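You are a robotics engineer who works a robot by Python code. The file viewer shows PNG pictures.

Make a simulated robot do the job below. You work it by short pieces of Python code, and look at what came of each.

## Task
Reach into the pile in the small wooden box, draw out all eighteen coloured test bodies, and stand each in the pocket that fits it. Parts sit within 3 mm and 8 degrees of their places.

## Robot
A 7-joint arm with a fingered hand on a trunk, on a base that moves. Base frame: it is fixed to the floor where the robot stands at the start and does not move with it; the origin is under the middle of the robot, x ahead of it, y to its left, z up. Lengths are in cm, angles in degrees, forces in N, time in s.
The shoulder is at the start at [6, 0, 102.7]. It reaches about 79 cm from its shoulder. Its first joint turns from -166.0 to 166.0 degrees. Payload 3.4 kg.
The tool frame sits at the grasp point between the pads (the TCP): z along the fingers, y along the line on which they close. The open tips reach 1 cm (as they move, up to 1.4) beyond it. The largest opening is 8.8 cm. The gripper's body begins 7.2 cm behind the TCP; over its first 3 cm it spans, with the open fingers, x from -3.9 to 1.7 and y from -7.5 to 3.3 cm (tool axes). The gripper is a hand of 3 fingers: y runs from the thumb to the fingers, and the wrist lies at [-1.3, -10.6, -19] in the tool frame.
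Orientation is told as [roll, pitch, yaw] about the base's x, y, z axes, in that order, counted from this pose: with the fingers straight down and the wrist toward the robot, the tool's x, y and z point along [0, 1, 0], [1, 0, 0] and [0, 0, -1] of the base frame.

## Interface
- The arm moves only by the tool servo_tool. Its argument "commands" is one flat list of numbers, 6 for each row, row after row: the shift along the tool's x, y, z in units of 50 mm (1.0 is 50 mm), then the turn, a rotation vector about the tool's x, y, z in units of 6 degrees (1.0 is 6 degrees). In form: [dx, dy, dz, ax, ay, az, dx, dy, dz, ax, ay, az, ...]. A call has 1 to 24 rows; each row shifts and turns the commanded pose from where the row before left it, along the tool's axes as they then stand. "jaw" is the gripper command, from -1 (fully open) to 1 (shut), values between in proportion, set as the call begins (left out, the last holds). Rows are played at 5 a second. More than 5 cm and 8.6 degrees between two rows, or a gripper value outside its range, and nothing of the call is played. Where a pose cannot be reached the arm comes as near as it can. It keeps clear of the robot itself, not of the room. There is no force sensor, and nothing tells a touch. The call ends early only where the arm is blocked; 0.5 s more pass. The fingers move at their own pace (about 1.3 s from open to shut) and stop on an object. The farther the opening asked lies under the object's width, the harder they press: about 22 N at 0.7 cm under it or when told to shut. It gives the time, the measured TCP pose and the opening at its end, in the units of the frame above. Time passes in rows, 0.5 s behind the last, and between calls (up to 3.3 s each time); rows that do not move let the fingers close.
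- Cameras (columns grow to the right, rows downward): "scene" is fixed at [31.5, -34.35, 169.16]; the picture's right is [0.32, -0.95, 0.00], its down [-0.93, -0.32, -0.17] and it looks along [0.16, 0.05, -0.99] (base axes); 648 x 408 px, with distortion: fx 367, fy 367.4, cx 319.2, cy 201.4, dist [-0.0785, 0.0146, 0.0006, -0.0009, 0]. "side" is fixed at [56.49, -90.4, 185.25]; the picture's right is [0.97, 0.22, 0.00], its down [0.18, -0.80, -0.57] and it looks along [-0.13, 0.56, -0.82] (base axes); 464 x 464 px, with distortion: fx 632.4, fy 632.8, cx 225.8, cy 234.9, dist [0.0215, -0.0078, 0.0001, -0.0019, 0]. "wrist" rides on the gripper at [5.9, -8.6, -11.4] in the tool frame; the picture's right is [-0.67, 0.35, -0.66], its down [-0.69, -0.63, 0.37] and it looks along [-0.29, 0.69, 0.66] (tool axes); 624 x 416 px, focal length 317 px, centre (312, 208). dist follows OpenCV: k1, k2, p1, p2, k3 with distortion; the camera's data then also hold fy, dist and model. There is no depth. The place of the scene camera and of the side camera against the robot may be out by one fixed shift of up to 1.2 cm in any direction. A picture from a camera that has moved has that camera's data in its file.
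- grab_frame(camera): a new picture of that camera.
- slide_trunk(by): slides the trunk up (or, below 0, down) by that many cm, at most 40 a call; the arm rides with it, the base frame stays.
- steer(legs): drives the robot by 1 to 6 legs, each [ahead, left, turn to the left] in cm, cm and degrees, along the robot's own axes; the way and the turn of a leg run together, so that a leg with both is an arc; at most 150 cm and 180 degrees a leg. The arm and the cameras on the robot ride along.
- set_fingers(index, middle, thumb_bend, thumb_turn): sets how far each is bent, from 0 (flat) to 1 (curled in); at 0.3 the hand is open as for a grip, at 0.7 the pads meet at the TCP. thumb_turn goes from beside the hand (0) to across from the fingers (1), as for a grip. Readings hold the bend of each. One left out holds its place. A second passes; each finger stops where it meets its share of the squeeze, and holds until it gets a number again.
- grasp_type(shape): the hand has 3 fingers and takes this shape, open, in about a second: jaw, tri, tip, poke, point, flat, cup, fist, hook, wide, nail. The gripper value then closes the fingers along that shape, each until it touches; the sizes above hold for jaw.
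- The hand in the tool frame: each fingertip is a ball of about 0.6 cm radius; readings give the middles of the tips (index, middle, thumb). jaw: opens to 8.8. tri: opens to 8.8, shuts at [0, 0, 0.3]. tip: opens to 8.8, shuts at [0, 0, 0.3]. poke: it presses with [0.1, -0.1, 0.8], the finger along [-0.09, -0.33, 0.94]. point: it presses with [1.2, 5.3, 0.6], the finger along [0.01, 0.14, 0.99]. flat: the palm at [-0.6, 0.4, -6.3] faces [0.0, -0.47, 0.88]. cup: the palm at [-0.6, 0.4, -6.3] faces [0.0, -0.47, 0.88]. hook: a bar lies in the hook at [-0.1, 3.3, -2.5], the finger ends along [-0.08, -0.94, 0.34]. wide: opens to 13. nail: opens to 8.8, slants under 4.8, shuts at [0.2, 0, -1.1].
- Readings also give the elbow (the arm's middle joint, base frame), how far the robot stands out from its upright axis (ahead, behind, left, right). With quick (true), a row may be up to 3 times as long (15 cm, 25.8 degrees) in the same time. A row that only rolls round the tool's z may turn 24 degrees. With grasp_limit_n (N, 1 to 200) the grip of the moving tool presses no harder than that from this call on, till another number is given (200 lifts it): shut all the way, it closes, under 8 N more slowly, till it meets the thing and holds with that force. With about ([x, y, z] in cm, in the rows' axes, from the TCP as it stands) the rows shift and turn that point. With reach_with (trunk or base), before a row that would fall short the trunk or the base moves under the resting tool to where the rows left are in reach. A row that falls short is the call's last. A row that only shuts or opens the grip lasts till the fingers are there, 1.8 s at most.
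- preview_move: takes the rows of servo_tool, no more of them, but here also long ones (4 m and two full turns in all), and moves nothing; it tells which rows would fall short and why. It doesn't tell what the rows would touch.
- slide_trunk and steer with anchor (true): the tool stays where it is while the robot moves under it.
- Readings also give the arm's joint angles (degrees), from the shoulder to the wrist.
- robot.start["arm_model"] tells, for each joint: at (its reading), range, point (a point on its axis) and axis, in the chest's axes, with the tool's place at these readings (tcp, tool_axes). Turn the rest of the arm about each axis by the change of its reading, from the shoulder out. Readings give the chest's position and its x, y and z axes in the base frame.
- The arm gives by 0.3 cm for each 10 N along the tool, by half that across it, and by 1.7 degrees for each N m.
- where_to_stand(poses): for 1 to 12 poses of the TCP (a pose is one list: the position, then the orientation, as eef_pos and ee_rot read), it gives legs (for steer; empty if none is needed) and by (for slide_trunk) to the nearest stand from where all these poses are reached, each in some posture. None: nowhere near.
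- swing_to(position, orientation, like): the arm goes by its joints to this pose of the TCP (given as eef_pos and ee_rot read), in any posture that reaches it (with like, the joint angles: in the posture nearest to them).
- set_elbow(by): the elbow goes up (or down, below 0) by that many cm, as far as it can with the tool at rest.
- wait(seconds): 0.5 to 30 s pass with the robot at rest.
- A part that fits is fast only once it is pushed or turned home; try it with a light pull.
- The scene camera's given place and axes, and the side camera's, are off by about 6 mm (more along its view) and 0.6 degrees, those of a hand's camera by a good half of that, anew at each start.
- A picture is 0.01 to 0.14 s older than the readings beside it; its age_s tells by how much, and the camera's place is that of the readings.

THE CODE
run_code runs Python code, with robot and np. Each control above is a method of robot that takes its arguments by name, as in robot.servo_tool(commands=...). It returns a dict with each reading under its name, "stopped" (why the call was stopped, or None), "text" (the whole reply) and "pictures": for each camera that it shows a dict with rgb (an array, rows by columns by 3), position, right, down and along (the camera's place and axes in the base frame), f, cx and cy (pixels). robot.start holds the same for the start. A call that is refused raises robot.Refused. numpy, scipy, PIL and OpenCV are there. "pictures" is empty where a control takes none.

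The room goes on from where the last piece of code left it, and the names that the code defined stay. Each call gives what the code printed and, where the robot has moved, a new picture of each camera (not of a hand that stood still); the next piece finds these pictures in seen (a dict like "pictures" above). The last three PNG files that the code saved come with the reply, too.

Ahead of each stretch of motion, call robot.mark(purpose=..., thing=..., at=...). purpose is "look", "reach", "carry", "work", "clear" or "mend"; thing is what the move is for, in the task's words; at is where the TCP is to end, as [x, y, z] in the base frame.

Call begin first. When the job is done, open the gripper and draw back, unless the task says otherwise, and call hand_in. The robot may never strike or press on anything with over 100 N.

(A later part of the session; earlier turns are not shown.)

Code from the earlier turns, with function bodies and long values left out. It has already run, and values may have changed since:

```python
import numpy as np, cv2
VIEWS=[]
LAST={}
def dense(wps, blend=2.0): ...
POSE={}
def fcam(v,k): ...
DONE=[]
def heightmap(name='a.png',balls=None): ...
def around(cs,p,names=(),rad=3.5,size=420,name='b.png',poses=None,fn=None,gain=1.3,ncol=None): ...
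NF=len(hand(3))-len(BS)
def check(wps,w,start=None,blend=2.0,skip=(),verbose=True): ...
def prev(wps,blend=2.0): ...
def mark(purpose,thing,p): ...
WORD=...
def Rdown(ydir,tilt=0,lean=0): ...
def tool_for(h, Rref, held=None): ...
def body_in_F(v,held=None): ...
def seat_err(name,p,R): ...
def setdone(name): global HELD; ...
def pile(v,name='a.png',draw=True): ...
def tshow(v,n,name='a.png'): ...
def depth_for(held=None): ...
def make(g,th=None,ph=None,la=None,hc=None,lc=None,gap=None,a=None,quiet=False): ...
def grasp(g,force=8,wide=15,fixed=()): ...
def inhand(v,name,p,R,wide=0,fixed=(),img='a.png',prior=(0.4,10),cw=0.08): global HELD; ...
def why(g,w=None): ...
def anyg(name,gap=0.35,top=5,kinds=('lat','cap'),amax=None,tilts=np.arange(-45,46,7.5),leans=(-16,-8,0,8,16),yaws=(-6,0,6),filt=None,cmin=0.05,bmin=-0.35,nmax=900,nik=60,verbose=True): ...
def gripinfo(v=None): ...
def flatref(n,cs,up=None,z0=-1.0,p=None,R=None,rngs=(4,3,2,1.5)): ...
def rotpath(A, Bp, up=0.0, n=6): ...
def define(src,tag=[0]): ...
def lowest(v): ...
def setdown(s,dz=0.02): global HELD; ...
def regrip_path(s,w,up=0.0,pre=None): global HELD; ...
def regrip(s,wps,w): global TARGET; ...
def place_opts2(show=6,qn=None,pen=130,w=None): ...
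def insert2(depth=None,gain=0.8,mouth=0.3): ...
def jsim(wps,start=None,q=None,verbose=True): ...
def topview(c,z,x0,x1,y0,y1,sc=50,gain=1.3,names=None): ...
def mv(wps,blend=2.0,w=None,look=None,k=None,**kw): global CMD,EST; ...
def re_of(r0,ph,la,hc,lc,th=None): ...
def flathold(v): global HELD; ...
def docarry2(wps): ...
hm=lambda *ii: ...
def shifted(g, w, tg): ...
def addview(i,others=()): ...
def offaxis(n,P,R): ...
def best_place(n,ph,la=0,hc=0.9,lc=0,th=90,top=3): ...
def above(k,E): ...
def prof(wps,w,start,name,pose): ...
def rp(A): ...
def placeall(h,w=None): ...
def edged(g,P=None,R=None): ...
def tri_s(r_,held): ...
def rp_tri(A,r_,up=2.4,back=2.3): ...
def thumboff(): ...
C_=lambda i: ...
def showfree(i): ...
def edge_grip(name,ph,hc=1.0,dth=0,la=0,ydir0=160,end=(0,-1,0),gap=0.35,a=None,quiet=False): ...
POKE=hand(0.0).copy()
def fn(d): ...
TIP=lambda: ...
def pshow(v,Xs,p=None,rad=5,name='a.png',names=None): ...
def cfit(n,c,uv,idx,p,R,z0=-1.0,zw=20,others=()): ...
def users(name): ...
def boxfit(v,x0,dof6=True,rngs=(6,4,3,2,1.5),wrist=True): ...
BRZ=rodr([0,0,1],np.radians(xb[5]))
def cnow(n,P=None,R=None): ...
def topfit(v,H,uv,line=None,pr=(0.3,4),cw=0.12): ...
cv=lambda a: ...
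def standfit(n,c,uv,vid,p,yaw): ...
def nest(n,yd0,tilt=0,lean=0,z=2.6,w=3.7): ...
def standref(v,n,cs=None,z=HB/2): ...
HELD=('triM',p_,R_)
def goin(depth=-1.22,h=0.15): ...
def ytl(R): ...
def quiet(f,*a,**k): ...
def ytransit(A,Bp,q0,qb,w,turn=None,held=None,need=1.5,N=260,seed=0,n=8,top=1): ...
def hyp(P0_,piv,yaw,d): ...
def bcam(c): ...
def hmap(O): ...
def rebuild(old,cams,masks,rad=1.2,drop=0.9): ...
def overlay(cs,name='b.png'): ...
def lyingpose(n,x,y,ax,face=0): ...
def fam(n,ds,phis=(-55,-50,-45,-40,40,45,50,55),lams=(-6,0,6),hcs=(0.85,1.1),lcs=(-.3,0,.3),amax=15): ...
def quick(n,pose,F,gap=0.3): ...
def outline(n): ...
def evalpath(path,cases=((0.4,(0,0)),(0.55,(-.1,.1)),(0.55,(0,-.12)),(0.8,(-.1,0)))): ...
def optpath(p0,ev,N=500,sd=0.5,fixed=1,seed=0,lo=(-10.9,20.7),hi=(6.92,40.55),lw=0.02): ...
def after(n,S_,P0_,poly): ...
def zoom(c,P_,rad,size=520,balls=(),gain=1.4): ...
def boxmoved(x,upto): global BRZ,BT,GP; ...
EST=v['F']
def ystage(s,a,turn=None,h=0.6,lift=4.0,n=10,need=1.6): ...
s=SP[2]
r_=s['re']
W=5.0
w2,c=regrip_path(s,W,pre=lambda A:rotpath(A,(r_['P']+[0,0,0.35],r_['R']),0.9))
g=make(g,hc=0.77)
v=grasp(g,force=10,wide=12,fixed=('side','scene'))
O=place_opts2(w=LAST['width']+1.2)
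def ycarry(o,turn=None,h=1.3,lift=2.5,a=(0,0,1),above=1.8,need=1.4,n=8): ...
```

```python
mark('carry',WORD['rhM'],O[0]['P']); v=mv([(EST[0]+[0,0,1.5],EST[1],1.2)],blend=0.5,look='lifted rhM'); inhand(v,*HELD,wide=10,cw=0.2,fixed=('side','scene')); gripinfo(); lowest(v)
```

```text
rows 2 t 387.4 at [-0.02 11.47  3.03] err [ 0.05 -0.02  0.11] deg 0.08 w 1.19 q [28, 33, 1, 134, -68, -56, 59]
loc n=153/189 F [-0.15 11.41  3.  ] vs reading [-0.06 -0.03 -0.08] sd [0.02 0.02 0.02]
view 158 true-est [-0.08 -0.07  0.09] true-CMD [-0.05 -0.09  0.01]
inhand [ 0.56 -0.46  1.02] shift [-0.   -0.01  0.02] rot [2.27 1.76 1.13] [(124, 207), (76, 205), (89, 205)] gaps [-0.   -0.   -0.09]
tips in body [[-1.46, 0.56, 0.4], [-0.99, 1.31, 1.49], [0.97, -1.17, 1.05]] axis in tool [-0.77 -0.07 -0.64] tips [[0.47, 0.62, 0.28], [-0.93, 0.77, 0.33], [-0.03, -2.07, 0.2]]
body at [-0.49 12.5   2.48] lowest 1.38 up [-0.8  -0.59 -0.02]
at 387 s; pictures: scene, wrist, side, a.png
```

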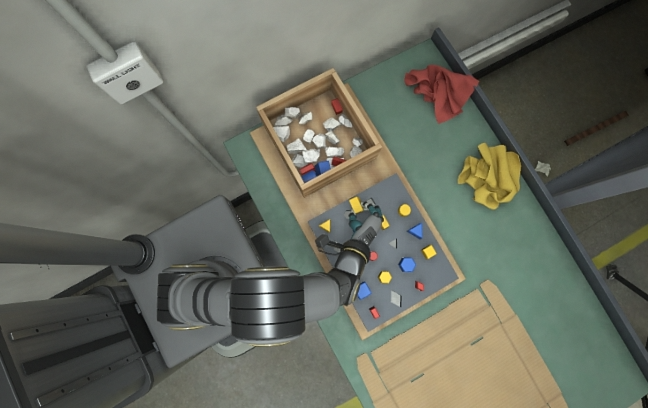

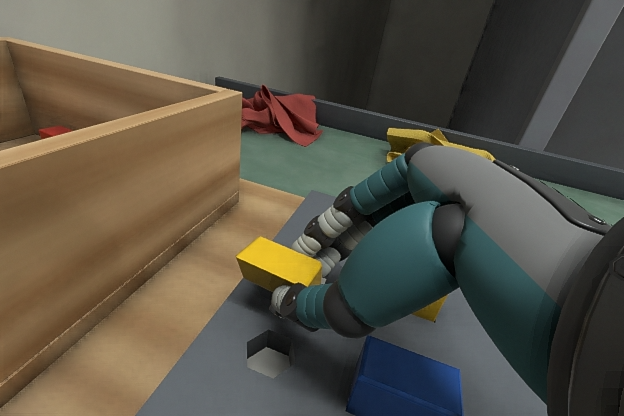

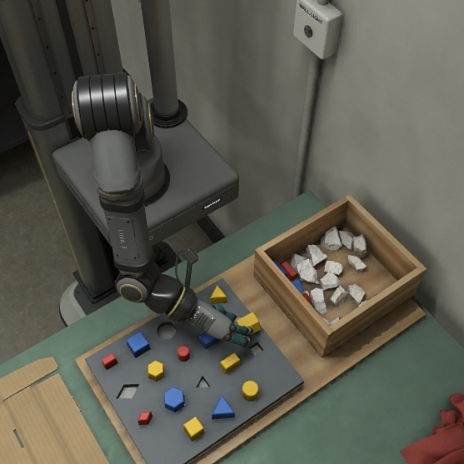

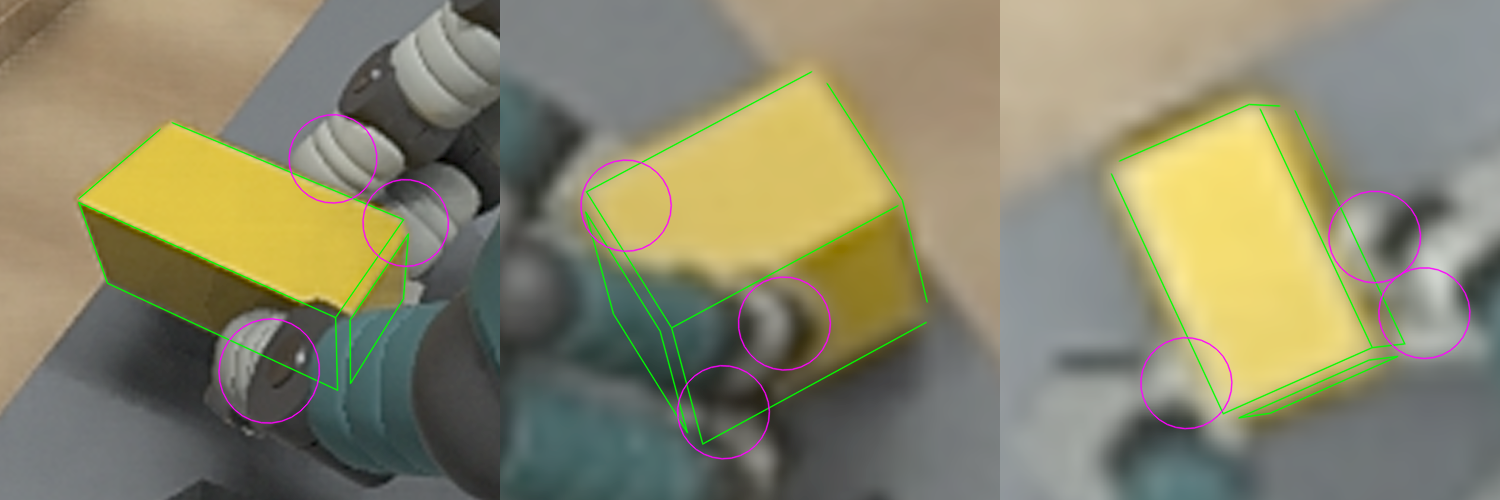

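```python
O=place_opts2(w=LAST['width']+1.6); wps=ycarry(O[0],lift=1.3)[1:]; c_=check(wps,1.9); assert c_>0.8
v=docarry2(wps)
```

```text
k 0 cost 181 clr 0.89 (far 3.8 bodies 2.0) ydir 140 tilt 51 turn 146 [38, 37, -1, 119, -138, -75, -48]
depth -1.22
ytransit cost 32 [  0.2  -0.   -0.7  -0.6   2.1  -7.  -19.9   0.2] zmax 7.3 [  36.   28.   -4.  120. -139.  -80.  -45.]
{'static': '2.02@0/115 s2', 'bodies': '3.80@0/115 s68', 'stones': '12.10@0/115 s2', 'held': [2.1, 2.8, 2.5, 2.2, 2.1, 2.1, 2.3, 2.5, 2.4, 2.4, 2.5, 2.4, 2.5, 2.7, 2.9, 3.1, 3.0, 2.7, 2.5, 2.4, 2.3, 2.2, 1.3]}
jsim step 9 travel [29, 14, 23, 19, 75, 25, 104] end [46, 32, 7, 120, -143, -75, -43] margin 13 |q6|min 56 arm clr 2.0 elbow [-26.  -1.  44.]
every row is in reach
rows 23
{'static': '2.01@0/110 s2', 'bodies': '3.80@0/110 s68', 'stones': '12.12@0/110 s2', 'held': [2.4, 2.7, 2.4, 2.2, 2.1, 2.2, 2.4, 2.5, 2.4, 2.5, 2.4, 2.5, 2.6, 2.8, 3.0, 3.0, 2.8, 2.5, 2.4, 2.3, 2.2, 1.3]}
rows 22 t 392.6 at [-9.87  5.86  4.26] err [0.15 0.03 0.12] deg 0.20 w 1.13 q [36, 32, -4, 119, -138, -78, -46]
loc n=220/220 F [-9.82  5.68  4.22] vs reading [ 0.09 -0.1  -0.05] sd [0.01 0.02 0.02]
view 159 true-est [ 0.2  -0.15  0.08] true-CMD [ 0.19 -0.18  0.08]
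peek shift [ 0.03 -0.03 -0.03] rot [ 0.89 -0.06  0.32] [(137, 207)] median px 0.29
rhM foot off [ 0.2  -0.14] foot z 1.38 tilt 0.2 yaw 0.1
at 393 s; pictures: scene, wrist, side, b.png
```

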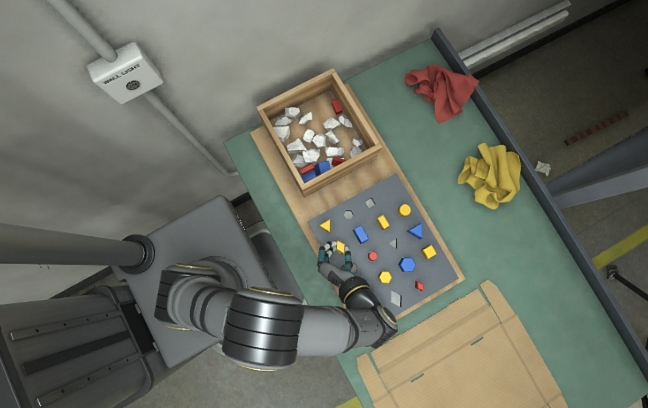

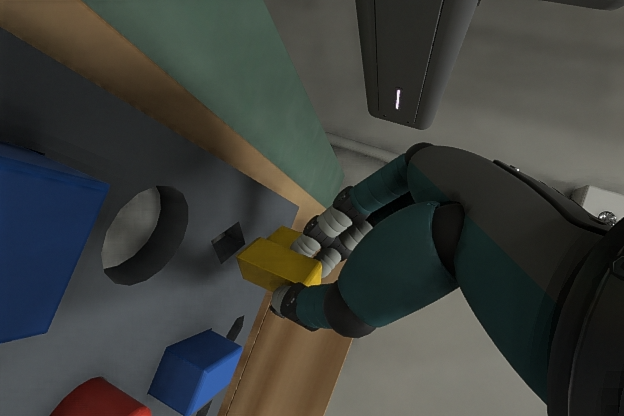

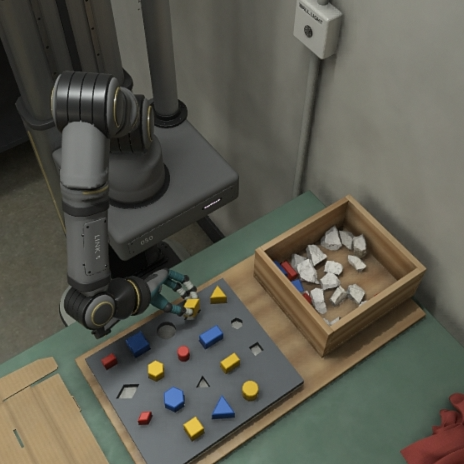

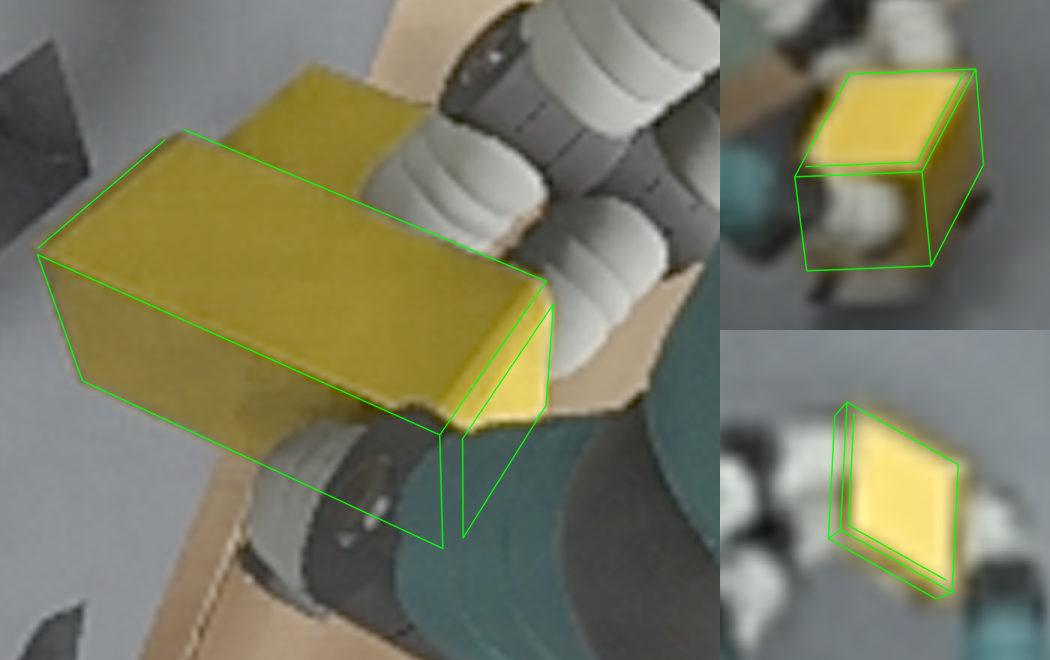

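```python
import inspect
inhand(v,*HELD,fixed=('side','scene'),cw=0.15,prior=(0.2,4),img='a.png'); seat_err(HELD[0],*body_in_F(v)); print(depth_for(), LAST['width'])
```

```text
inhand [ 0.59 -0.49  0.99] shift [ 0.03 -0.03 -0.03] rot [ 0.9  -0.02  0.28] [(137, 207), (88, 213), (26, 213)] gaps [ 0.02  0.02 -0.1 ]
rhM foot off [ 0.21 -0.21] foot z 1.38 tilt 0.4 yaw 0.9
-1.22 1.13
at 393 s; pictures: a.png
```

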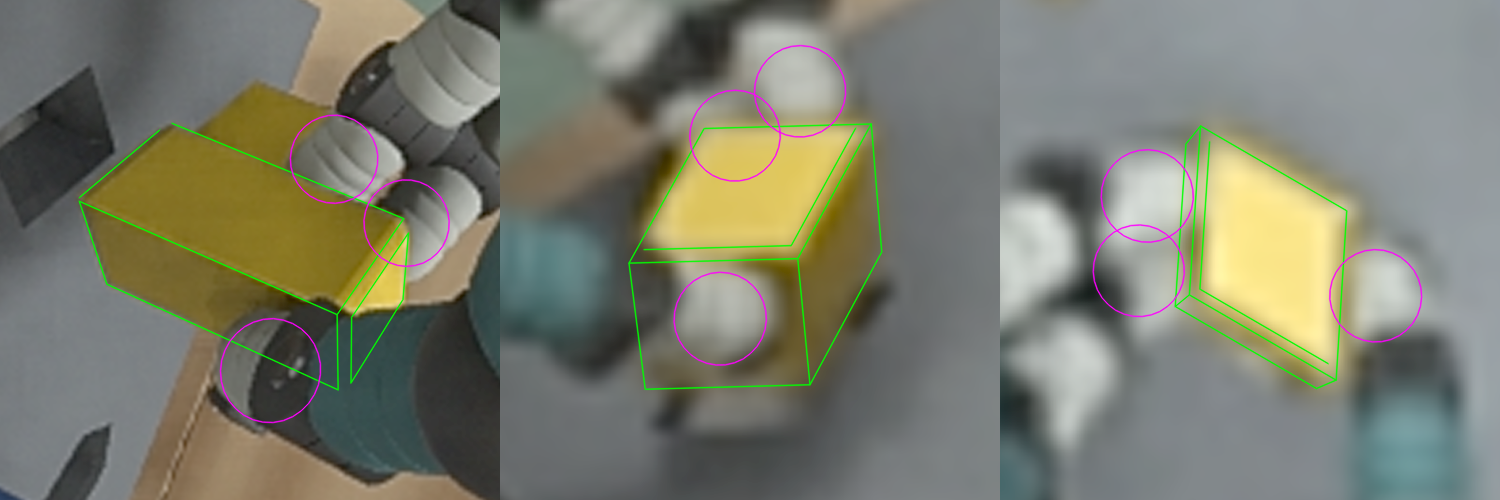

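```python
print(EST[0]); mark('carry',WORD['rhM'],tool_for(-1.22,EST[1])[0]); v=insert2()
```

```text
[-9.82  5.68  4.22]
corr [-0.2   0.19 -1.07] 1.0 deg
rows 3 t 393.8 at [-10.07   5.99   3.08] err [-0.06  0.11 -0.07] deg 0.52 w 1.15 q [37, 34, -2, 119, -139, -77, -47]
loc n=123/127 F [-10.     5.91   3.08] vs reading [ 0.09 -0.06 -0.03] sd [0.02 0.03 0.02]
view 160 true-est [ 0.01  0.04 -0.06] true-CMD [ 0.16 -0.11  0.  ]
peek shift [ 0.04 -0.02 -0.05] rot [-0.33  0.44  0.26] [(135, 207)] median px 0.18
rhM foot off [0.03 0.04] foot z 0.24 tilt 0.3 yaw 0.1
{'static': '0.40@19/20 s0', 'bodies': '1.87@19/20 s70', 'stones': '20.74@19/20 s1', 'held': [0.1, -0.4, -0.9, -1.2]}
rows 4 t 395.6 at [-10.22   6.01   1.63] err [-0.21  0.14  0.  ] deg 0.38 w 1.14 q [37, 37, -2, 118, -139, -75, -48]
loc n=80/99 F [-10.13   5.92   1.52] vs reading [ 0.13 -0.07 -0.06] sd [0.02 0.06 0.02]
view 161 true-est [-0.12  0.04 -0.11] true-CMD [ 0.01 -0.04 -0.1 ]
peek shift [-0.05 -0.    0.04] rot [ 0.37 -1.56 -0.78] [(76, 207)] median px 0.33
rhM foot off [-0.12  0.04] foot z -1.33 tilt 0.2 yaw 0.1
at 396 s; pictures: scene, wrist, side, b.png
```

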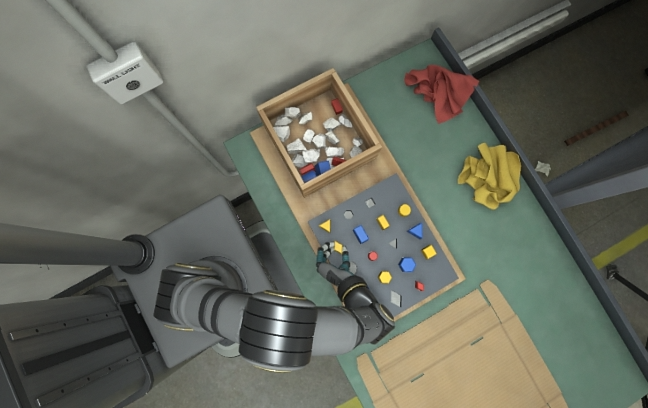

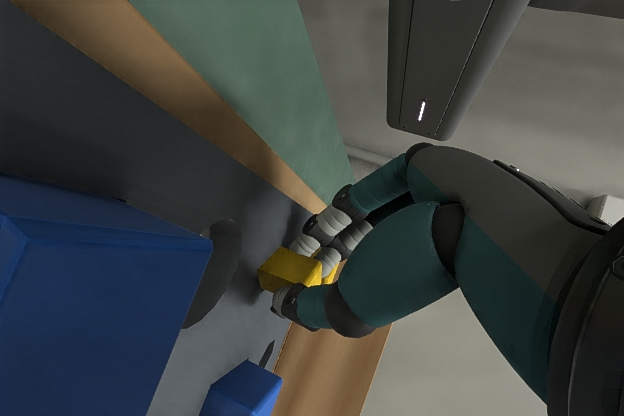

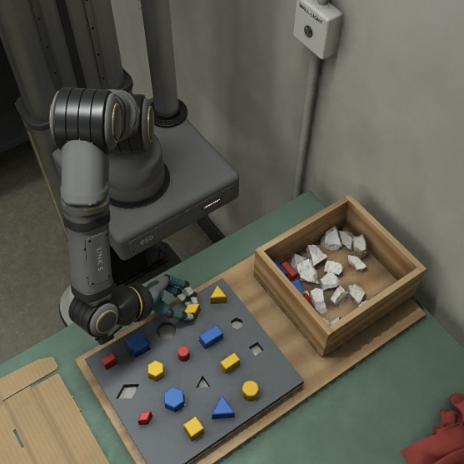

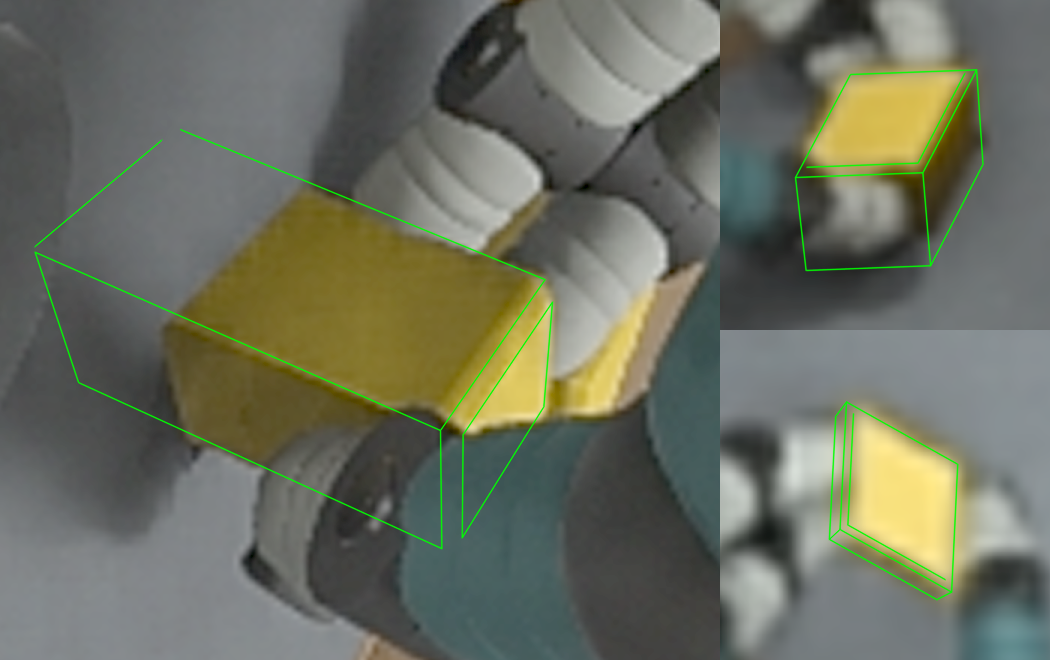

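```python
setdone('rhM')
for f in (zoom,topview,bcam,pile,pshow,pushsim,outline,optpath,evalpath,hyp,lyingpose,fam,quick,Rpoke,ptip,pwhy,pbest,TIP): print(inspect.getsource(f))
```

```text
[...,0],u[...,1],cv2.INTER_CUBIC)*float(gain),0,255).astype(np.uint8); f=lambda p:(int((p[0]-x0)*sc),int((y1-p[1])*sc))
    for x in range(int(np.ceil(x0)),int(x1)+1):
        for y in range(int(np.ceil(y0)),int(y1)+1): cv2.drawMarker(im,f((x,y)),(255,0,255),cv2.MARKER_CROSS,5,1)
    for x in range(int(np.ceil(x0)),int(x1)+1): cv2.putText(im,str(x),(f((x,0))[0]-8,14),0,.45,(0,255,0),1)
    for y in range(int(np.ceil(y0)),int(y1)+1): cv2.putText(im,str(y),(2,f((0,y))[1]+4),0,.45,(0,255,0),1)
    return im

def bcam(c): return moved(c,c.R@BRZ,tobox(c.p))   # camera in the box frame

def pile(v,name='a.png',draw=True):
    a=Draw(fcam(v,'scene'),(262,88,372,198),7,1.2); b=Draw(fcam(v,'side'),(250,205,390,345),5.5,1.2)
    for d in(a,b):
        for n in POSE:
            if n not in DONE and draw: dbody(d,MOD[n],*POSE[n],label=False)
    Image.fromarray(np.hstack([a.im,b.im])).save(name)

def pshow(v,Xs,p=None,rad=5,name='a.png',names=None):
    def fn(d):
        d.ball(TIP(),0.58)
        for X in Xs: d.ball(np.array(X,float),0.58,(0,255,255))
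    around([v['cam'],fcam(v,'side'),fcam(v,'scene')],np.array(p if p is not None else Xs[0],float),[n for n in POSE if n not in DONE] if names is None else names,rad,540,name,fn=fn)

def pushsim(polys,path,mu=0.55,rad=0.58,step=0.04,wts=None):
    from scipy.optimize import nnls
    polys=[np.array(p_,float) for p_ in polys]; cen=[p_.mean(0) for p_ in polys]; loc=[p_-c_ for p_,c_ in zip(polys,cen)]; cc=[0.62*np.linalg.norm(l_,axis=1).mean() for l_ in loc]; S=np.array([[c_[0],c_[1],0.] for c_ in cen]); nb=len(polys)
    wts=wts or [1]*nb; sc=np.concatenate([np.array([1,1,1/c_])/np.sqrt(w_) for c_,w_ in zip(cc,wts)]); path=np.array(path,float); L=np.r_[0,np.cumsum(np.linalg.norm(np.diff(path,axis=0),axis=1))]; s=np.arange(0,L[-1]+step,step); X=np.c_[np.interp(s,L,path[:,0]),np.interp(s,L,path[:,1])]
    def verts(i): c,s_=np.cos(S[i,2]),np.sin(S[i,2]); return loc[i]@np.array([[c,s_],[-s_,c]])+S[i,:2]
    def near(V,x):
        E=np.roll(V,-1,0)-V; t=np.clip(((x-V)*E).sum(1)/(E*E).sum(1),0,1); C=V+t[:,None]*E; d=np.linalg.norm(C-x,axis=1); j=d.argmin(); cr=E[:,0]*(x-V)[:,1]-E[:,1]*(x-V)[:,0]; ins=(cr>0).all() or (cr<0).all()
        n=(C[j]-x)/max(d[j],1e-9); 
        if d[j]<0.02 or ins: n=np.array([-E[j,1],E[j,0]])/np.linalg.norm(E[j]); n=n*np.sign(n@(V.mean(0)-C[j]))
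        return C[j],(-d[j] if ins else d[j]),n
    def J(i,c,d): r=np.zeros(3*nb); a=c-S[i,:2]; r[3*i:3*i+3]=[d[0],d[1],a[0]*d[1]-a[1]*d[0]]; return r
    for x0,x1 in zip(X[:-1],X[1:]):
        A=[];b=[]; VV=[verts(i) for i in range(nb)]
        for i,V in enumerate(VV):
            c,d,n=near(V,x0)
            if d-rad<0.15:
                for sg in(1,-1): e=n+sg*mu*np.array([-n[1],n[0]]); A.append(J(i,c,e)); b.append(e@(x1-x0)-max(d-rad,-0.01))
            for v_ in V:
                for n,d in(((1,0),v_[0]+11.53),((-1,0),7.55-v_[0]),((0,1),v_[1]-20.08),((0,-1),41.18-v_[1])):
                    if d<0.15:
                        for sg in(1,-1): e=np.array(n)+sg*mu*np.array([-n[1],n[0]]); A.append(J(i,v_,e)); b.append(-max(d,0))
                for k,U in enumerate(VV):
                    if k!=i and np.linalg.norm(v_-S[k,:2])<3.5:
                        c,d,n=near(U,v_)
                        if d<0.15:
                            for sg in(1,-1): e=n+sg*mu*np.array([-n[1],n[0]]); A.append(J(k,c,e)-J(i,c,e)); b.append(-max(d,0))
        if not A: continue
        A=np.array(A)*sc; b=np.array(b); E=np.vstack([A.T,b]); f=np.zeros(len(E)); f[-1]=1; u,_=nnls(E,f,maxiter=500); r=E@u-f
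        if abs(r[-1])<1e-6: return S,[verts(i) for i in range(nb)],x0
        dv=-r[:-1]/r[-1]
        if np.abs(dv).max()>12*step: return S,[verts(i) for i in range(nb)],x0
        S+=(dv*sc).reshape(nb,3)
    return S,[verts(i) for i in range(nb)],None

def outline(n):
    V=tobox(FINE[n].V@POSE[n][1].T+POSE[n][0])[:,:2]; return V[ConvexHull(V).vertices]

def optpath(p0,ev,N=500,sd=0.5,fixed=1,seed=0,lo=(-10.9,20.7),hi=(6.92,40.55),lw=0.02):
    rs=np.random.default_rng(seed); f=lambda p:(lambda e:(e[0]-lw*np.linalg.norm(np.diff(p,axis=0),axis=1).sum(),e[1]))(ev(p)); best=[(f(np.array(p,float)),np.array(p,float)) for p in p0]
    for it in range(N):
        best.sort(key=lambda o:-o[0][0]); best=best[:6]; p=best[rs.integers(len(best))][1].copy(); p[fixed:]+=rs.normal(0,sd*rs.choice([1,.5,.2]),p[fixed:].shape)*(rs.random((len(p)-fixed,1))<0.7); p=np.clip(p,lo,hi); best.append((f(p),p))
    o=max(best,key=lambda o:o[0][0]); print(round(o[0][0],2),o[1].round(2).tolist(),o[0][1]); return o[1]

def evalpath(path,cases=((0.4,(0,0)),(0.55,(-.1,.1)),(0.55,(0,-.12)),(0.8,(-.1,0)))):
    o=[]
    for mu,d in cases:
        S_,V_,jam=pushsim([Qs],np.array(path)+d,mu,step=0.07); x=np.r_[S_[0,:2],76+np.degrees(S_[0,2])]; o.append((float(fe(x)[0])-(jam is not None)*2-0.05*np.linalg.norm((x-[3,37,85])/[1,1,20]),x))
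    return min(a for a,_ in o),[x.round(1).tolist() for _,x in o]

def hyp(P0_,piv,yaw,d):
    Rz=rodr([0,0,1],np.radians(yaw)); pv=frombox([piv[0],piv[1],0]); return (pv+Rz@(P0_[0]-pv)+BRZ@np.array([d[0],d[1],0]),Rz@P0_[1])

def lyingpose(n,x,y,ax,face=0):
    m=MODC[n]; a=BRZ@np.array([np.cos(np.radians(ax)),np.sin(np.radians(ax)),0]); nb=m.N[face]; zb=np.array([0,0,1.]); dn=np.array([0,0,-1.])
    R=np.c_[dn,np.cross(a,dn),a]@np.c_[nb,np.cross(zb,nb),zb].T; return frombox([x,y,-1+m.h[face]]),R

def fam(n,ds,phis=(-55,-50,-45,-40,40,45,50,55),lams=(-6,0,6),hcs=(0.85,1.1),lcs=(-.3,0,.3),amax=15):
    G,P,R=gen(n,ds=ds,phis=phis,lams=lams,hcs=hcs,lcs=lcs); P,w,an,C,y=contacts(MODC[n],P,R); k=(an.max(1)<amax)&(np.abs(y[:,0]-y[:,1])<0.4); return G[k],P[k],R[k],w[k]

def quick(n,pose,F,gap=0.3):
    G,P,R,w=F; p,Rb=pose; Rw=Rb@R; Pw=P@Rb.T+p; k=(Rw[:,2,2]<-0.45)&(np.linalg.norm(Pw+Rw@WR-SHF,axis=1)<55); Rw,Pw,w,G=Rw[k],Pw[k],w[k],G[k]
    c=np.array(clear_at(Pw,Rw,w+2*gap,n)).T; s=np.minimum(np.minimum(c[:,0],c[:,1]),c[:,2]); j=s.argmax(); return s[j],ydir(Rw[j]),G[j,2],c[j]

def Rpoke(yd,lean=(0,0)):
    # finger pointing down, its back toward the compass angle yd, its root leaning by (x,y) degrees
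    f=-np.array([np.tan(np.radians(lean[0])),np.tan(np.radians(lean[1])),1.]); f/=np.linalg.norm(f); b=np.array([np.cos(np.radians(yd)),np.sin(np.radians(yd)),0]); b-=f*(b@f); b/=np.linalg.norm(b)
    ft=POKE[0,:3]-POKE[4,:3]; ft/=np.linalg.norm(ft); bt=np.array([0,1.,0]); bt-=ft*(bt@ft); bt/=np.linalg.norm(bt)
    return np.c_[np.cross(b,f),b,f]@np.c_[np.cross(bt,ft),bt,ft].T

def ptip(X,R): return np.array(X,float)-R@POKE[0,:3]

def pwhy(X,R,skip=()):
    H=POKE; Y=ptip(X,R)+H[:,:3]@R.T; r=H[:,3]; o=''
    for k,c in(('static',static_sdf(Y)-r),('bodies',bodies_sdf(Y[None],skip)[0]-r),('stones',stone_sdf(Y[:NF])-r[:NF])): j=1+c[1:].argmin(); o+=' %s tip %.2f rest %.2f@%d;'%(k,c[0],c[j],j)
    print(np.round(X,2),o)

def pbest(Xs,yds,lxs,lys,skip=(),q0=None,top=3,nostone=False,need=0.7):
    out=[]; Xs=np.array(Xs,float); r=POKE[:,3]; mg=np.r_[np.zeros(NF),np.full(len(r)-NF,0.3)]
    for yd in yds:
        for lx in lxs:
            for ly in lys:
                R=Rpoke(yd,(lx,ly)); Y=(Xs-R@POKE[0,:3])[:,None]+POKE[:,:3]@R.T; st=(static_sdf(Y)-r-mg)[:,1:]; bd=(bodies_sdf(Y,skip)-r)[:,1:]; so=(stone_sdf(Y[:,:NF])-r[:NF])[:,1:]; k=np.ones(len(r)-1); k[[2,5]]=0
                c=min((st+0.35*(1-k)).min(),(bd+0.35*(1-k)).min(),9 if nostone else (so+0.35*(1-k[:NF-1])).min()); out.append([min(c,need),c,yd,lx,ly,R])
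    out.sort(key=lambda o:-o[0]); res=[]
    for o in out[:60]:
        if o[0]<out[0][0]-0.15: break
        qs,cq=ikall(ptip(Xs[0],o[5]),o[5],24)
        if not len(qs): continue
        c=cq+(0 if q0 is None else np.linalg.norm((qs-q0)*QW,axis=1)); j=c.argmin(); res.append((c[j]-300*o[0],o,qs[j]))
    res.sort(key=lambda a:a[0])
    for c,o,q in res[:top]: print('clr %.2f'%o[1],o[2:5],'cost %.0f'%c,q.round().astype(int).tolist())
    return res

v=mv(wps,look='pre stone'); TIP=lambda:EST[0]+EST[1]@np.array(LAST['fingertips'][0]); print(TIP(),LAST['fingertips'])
at 396 s; pictures: none, as the robot has not moved
```

```python
pile(v,'a.png',draw=False); pile(v,'b.png',draw=True)
for n in POSE:
    if n not in DONE: print(n,tobox(POSE[n][0]).round(2),(BRZ.T@POSE[n][1][:,2]).round(2))
print(len(VIEWS))
```

```text
rhL [-5.26 22.53  0.3 ] [-0.3  -0.95  0.03]
cirL [-9.38 21.85  0.73] [ 1.   -0.01  0.  ]
triS [-0.81 22.1   1.13] [-0.68  0.73 -0.02]
sqS [ 6.18 35.87 -0.03] [-0.23 -0.97 -0.02]
hexS [-8.69 24.53 -0.01] [ 1.   -0.01  0.  ]
    f=lambda p:(int((tobox(np.array(p,float))[0]-GX[0]+GS/2)/GS*k),int((GY[-1]+GS/2-tobox(np.array(p,float))[1])/GS*k))
    for n in POSE:
        if n in DONE: continue
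        p,R=POSE[n]; m=MOD[n]; Vw=m.V@R.T+p; vis,_=m.edges(R.T@np.array([0,0,1e3]))
        for e in m.E[vis]: cv2.line(im,f(Vw[e[0]]),f(Vw[e[1]]),(0,0,0),1,cv2.LINE_AA)
        cv2.putText(im,'%s %.1f'%(n,p[2]),f(p-[.8,0,0]),0,.5,(0,0,0),1,cv2.LINE_AA)
    for b,r in (balls or []): cv2.circle(im,f(b),int(r/GS*k),(255,0,255),2)
    for z in(-1,0,1,2,3): cv2.putText(im,str(z),(5+25*(z+1),20),0,.7,tuple(int(a) for a in cv2.applyColorMap(np.array([[int((z+1)/4.6*255)]],np.uint8),cv2.COLORMAP_TURBO)[0,0,::-1]),2)
    Image.fromarray(im).save(name)

162
at 396 s; pictures: a.png, b.png
```

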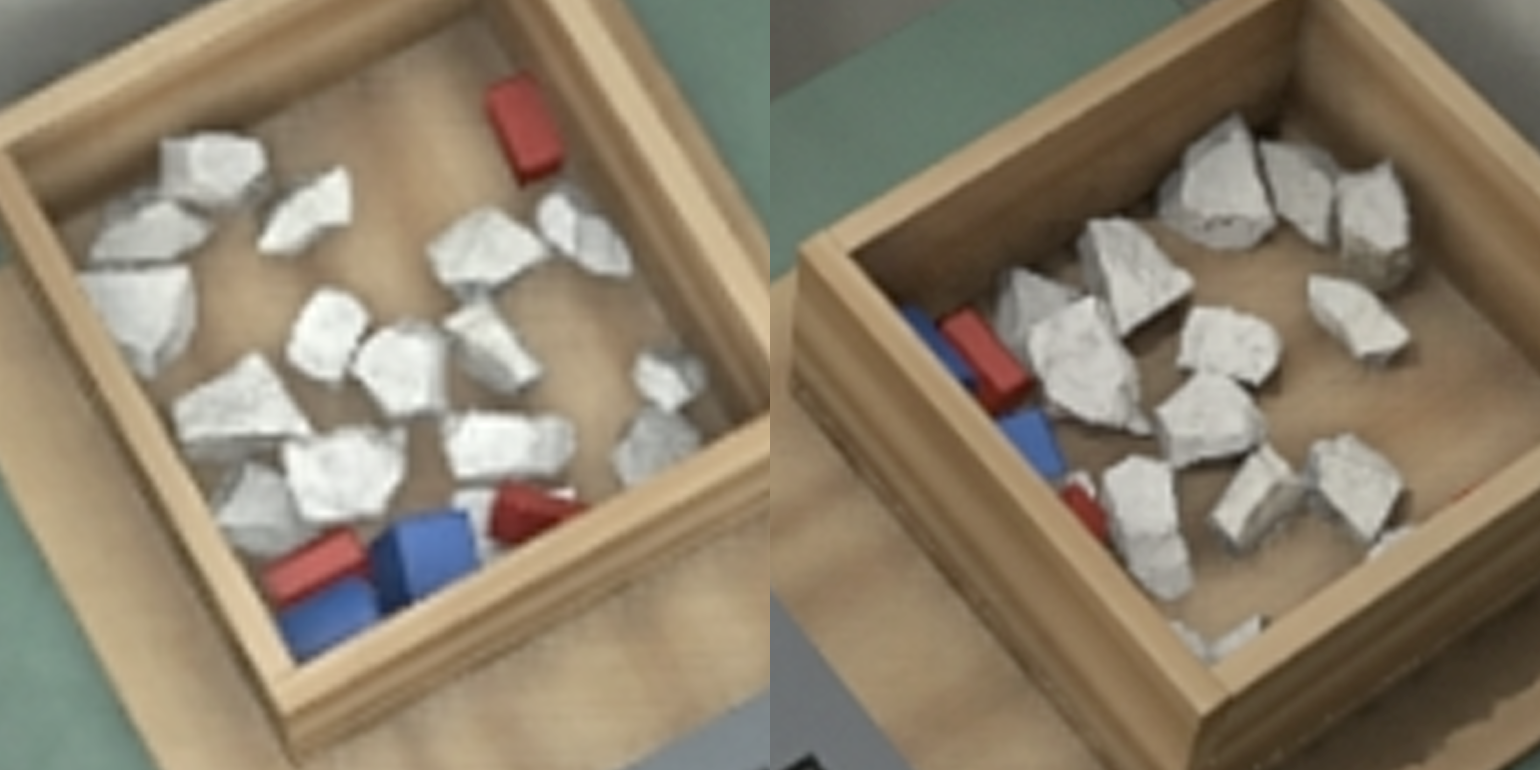

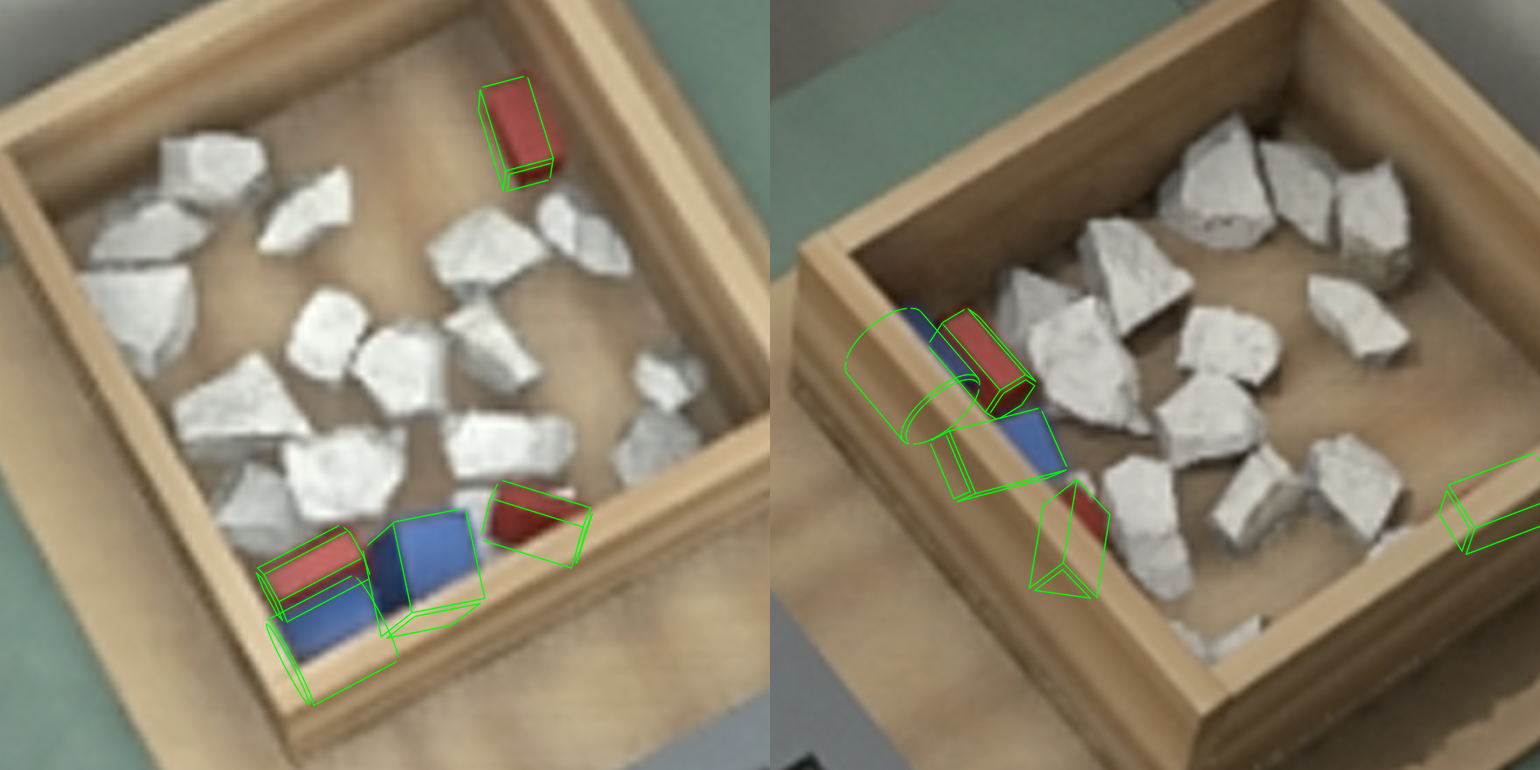

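```python
heightmap('a.png')
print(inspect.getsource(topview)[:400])
ims=[topview(bcam(fcam(v,'scene')),(-12,8,19.5,42),0.5,40),topview(bcam(fcam(v,'side')),(-12,8,19.5,42),0.5,40)] if 0 else None
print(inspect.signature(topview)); print(POKE.round(2), NF)
```

```text
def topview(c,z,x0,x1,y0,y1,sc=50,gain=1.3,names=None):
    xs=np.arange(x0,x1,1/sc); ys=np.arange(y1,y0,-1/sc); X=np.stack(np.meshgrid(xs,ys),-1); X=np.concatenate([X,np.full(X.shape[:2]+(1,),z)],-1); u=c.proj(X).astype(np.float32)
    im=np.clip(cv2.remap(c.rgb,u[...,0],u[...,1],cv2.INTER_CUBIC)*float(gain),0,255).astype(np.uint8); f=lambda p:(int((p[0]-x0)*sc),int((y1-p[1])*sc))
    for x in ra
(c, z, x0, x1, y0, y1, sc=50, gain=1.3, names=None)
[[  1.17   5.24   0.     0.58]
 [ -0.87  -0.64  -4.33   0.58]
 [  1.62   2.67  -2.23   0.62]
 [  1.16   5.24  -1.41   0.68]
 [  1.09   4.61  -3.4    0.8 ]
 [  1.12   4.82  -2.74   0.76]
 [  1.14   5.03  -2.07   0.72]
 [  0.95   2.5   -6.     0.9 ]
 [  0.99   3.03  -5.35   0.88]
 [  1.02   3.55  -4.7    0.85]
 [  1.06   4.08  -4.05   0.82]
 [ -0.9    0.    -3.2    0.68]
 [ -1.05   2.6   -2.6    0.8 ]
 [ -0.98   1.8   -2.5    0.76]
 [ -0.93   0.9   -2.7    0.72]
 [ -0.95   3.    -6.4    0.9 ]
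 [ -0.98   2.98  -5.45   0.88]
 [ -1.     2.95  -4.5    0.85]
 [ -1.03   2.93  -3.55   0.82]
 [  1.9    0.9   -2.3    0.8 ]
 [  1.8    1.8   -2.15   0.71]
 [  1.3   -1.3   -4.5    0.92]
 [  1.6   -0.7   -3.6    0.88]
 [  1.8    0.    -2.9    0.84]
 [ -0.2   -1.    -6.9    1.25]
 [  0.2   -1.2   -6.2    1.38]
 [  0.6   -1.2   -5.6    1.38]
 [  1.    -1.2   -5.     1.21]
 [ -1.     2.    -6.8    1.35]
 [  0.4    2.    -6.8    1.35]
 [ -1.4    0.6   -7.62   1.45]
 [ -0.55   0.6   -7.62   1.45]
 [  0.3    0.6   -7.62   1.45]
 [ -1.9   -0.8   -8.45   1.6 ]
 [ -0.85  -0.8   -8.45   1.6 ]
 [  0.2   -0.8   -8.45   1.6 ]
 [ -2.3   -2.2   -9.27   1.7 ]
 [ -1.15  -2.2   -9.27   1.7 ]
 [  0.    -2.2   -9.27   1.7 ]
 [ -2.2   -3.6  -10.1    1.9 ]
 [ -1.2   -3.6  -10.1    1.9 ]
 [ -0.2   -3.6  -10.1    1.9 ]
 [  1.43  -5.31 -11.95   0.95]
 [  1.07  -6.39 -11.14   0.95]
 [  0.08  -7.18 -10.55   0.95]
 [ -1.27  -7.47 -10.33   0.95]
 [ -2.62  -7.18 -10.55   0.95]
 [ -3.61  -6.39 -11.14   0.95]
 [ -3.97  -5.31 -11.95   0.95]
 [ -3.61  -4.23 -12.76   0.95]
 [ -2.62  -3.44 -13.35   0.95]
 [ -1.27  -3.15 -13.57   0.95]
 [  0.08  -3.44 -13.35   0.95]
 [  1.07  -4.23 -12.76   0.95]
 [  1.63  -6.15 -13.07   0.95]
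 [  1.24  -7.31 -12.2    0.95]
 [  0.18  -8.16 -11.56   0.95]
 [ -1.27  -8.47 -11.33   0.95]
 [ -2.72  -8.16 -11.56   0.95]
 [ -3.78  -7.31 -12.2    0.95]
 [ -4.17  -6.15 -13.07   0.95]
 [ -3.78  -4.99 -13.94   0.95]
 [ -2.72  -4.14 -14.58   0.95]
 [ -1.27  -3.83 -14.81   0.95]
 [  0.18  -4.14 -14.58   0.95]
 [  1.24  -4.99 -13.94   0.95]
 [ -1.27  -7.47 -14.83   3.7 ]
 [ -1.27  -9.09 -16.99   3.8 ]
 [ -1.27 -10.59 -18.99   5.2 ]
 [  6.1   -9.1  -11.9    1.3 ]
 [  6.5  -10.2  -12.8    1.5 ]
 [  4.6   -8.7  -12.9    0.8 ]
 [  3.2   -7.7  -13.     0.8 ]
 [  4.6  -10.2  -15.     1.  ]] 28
at 396 s; pictures: a.png
```

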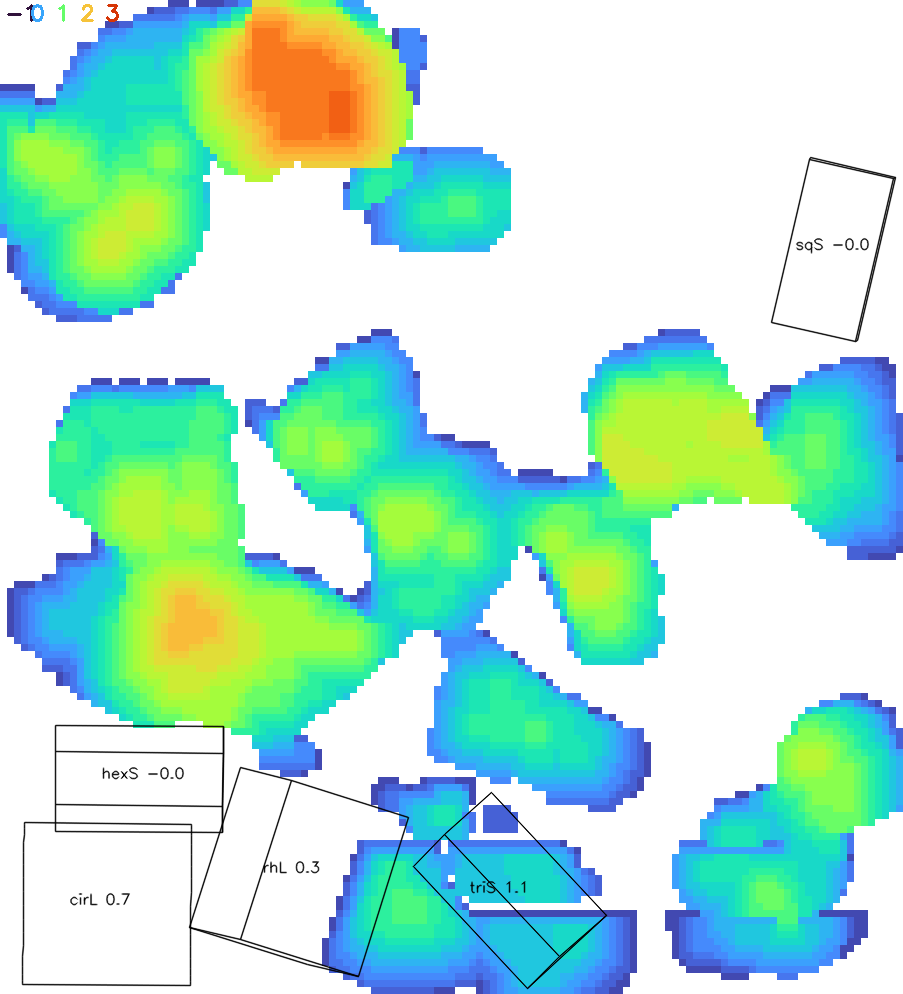

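```python
import time
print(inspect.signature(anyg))
print([ (i,VIEWS[i].get('tag',VIEWS[i].get('name'))) for i in range(150,162)] if isinstance(VIEWS[150],dict) else type(VIEWS[150]))
print(list(v.keys()))
for n in ('sqS','triS','rhL','hexS','cirL'):
    t=time.time(); o=anyg(n); print(n,'%.0fs'%(time.time()-t))
```

```text
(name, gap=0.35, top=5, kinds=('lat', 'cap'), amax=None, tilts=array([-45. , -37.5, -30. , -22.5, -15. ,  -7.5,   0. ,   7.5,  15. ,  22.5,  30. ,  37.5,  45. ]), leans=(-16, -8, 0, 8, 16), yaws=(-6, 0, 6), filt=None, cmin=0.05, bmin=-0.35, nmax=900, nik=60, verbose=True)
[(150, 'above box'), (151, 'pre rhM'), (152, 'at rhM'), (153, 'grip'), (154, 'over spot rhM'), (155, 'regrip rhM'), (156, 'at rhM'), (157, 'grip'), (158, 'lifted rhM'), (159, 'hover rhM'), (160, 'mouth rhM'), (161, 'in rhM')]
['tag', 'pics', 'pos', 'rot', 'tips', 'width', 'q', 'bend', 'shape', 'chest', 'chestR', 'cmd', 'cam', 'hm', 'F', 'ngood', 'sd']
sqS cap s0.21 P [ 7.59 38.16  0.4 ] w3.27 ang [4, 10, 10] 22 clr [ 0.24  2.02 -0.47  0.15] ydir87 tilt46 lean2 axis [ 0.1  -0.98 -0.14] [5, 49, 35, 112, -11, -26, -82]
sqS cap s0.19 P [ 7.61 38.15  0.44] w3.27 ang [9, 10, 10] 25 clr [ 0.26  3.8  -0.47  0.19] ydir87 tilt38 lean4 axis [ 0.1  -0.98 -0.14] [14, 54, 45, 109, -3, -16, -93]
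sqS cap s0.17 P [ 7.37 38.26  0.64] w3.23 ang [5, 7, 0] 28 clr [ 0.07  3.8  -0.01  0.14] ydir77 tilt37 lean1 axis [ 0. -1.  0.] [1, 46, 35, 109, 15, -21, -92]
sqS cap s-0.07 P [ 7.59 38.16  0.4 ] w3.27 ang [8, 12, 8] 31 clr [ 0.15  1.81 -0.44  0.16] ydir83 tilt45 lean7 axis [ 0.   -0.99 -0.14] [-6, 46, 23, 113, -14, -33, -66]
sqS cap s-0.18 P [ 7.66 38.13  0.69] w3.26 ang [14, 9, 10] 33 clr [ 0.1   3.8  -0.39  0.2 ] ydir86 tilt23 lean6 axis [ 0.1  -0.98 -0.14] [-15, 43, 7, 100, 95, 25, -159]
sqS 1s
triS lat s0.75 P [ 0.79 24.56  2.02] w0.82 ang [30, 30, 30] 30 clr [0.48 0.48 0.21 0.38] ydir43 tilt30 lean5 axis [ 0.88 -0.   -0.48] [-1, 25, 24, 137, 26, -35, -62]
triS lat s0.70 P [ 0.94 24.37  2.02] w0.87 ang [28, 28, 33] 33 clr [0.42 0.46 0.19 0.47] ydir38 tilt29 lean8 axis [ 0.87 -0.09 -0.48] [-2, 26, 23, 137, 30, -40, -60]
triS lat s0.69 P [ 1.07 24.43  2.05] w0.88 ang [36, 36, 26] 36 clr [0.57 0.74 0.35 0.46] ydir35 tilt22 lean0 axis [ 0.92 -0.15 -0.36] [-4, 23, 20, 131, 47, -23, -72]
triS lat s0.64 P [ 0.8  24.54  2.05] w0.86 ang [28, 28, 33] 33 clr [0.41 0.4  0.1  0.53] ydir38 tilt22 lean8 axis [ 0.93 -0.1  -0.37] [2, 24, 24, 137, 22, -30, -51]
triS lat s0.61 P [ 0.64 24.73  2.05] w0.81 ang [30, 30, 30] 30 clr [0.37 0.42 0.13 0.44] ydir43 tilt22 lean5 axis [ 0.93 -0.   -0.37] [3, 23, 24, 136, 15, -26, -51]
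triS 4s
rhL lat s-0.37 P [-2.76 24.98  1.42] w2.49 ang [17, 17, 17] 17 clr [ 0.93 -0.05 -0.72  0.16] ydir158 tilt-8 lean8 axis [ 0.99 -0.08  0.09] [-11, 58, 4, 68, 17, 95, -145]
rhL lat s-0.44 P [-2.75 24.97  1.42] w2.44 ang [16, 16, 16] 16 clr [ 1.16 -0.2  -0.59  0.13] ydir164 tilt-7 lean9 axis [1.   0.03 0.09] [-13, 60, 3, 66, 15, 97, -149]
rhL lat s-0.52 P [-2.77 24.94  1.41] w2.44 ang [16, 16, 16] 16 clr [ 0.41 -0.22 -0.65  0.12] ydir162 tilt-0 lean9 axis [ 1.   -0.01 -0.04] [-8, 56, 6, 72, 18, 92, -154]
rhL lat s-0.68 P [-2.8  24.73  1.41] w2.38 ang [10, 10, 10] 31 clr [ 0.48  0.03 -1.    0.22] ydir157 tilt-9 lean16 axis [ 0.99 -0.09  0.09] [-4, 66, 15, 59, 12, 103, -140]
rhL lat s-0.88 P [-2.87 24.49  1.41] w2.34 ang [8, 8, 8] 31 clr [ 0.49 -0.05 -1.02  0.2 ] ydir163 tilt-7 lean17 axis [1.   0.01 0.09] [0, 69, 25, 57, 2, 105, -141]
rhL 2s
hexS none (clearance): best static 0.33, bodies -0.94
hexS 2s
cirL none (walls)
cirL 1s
at 396 s; pictures: none, as the robot has not moved
```

```python
for i in range(140,162):
    try:
        c=C_(i); u=c.proj(POSE['sqS'][0][None])[0]; print(i,VIEWS[i]['tag'],u.round(),np.round(tobox(c.p),1))
    except Exception as e: print(i,e)
```

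```text
140 in triM [541. 585.] [-6.2  1.6 13.2]
141 pre recS [314. 244.] [-7.6 37.5 18.8]
142 at recS [358. 227.] [-6.3 40.1 15.3]
143 grip [358. 225.] [-6.3 40.2 15.3]
144 hover recS [29. 54.] [-18.5 -16.3  16.6]
145 mouth recS [23. 58.] [-19.1 -16.   15.7]
146 in recS [15. 50.] [-19.2 -16.2  14. ]
147 pre push rhM [333. 333.] [-2.6 21.5 14.4]
148 at rhM [356. 371.] [-3.4 24.4 11.7]
149 push rhM [365. 315.] [-1.2 23.2 10.1]
150 above box [329. 295.] [-8.  26.9 22.7]
151 pre rhM [305. 233.] [-8.6 39.9 15.8]
152 at rhM [339. 218.] [-7.6 41.3 12.9]
153 grip [341. 212.] [-7.7 41.3 12.5]
154 over spot rhM [438. 136.] [-1.7  0.3 14.3]
155 regrip rhM [ 67. 129.] [-13.6   6.8  12.2]
156 at rhM [ 55. 125.] [-13.6   6.8  11.8]
157 grip [ 55. 125.] [-13.6   6.8  11.7]
158 lifted rhM [ 60. 141.] [-13.6   6.7  13.3]
159 hover rhM [286. 363.] [-13.7 -11.6   7.4]
160 mouth rhM [290. 372.] [-13.7 -11.4   6.3]
161 in rhM [301. 379.] [-13.8 -11.4   4.8]
at 396 s; pictures: none, as the robot has not moved
```

```python
cs_=[C_(153),C_(151),C_(149),fcam(v,'scene')]
flatref('sqS',cs_)
print(tobox(POSE['sqS'][0]),BRZ.T@POSE['sqS'][1][:,2], outline('sqS').round(2))
around(cs_[:3],POSE['sqS'][0],['sqS'],5,520,'a.png',gain=1.5)
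```

```text
sqS [ 8.14 38.05 -0.07] moved [ 0.03 -0.03 -0.04] axis [-0.23 -0.97 -0.  ] [(30, 189), (71, 133), (23, 197), (54, 193)]
[ 6.21 35.84 -0.07] [-0.24 -0.97 -0.  ] [[ 5.71 37.69]
 [ 4.92 34.43]
 [ 5.01 34.29]
 [ 6.57 33.91]
 [ 6.72 33.99]
 [ 6.72 34.  ]
 [ 7.51 37.25]
 [ 7.42 37.4 ]
 [ 5.85 37.78]
 [ 5.71 37.69]]
at 396 s; pictures: a.png
```

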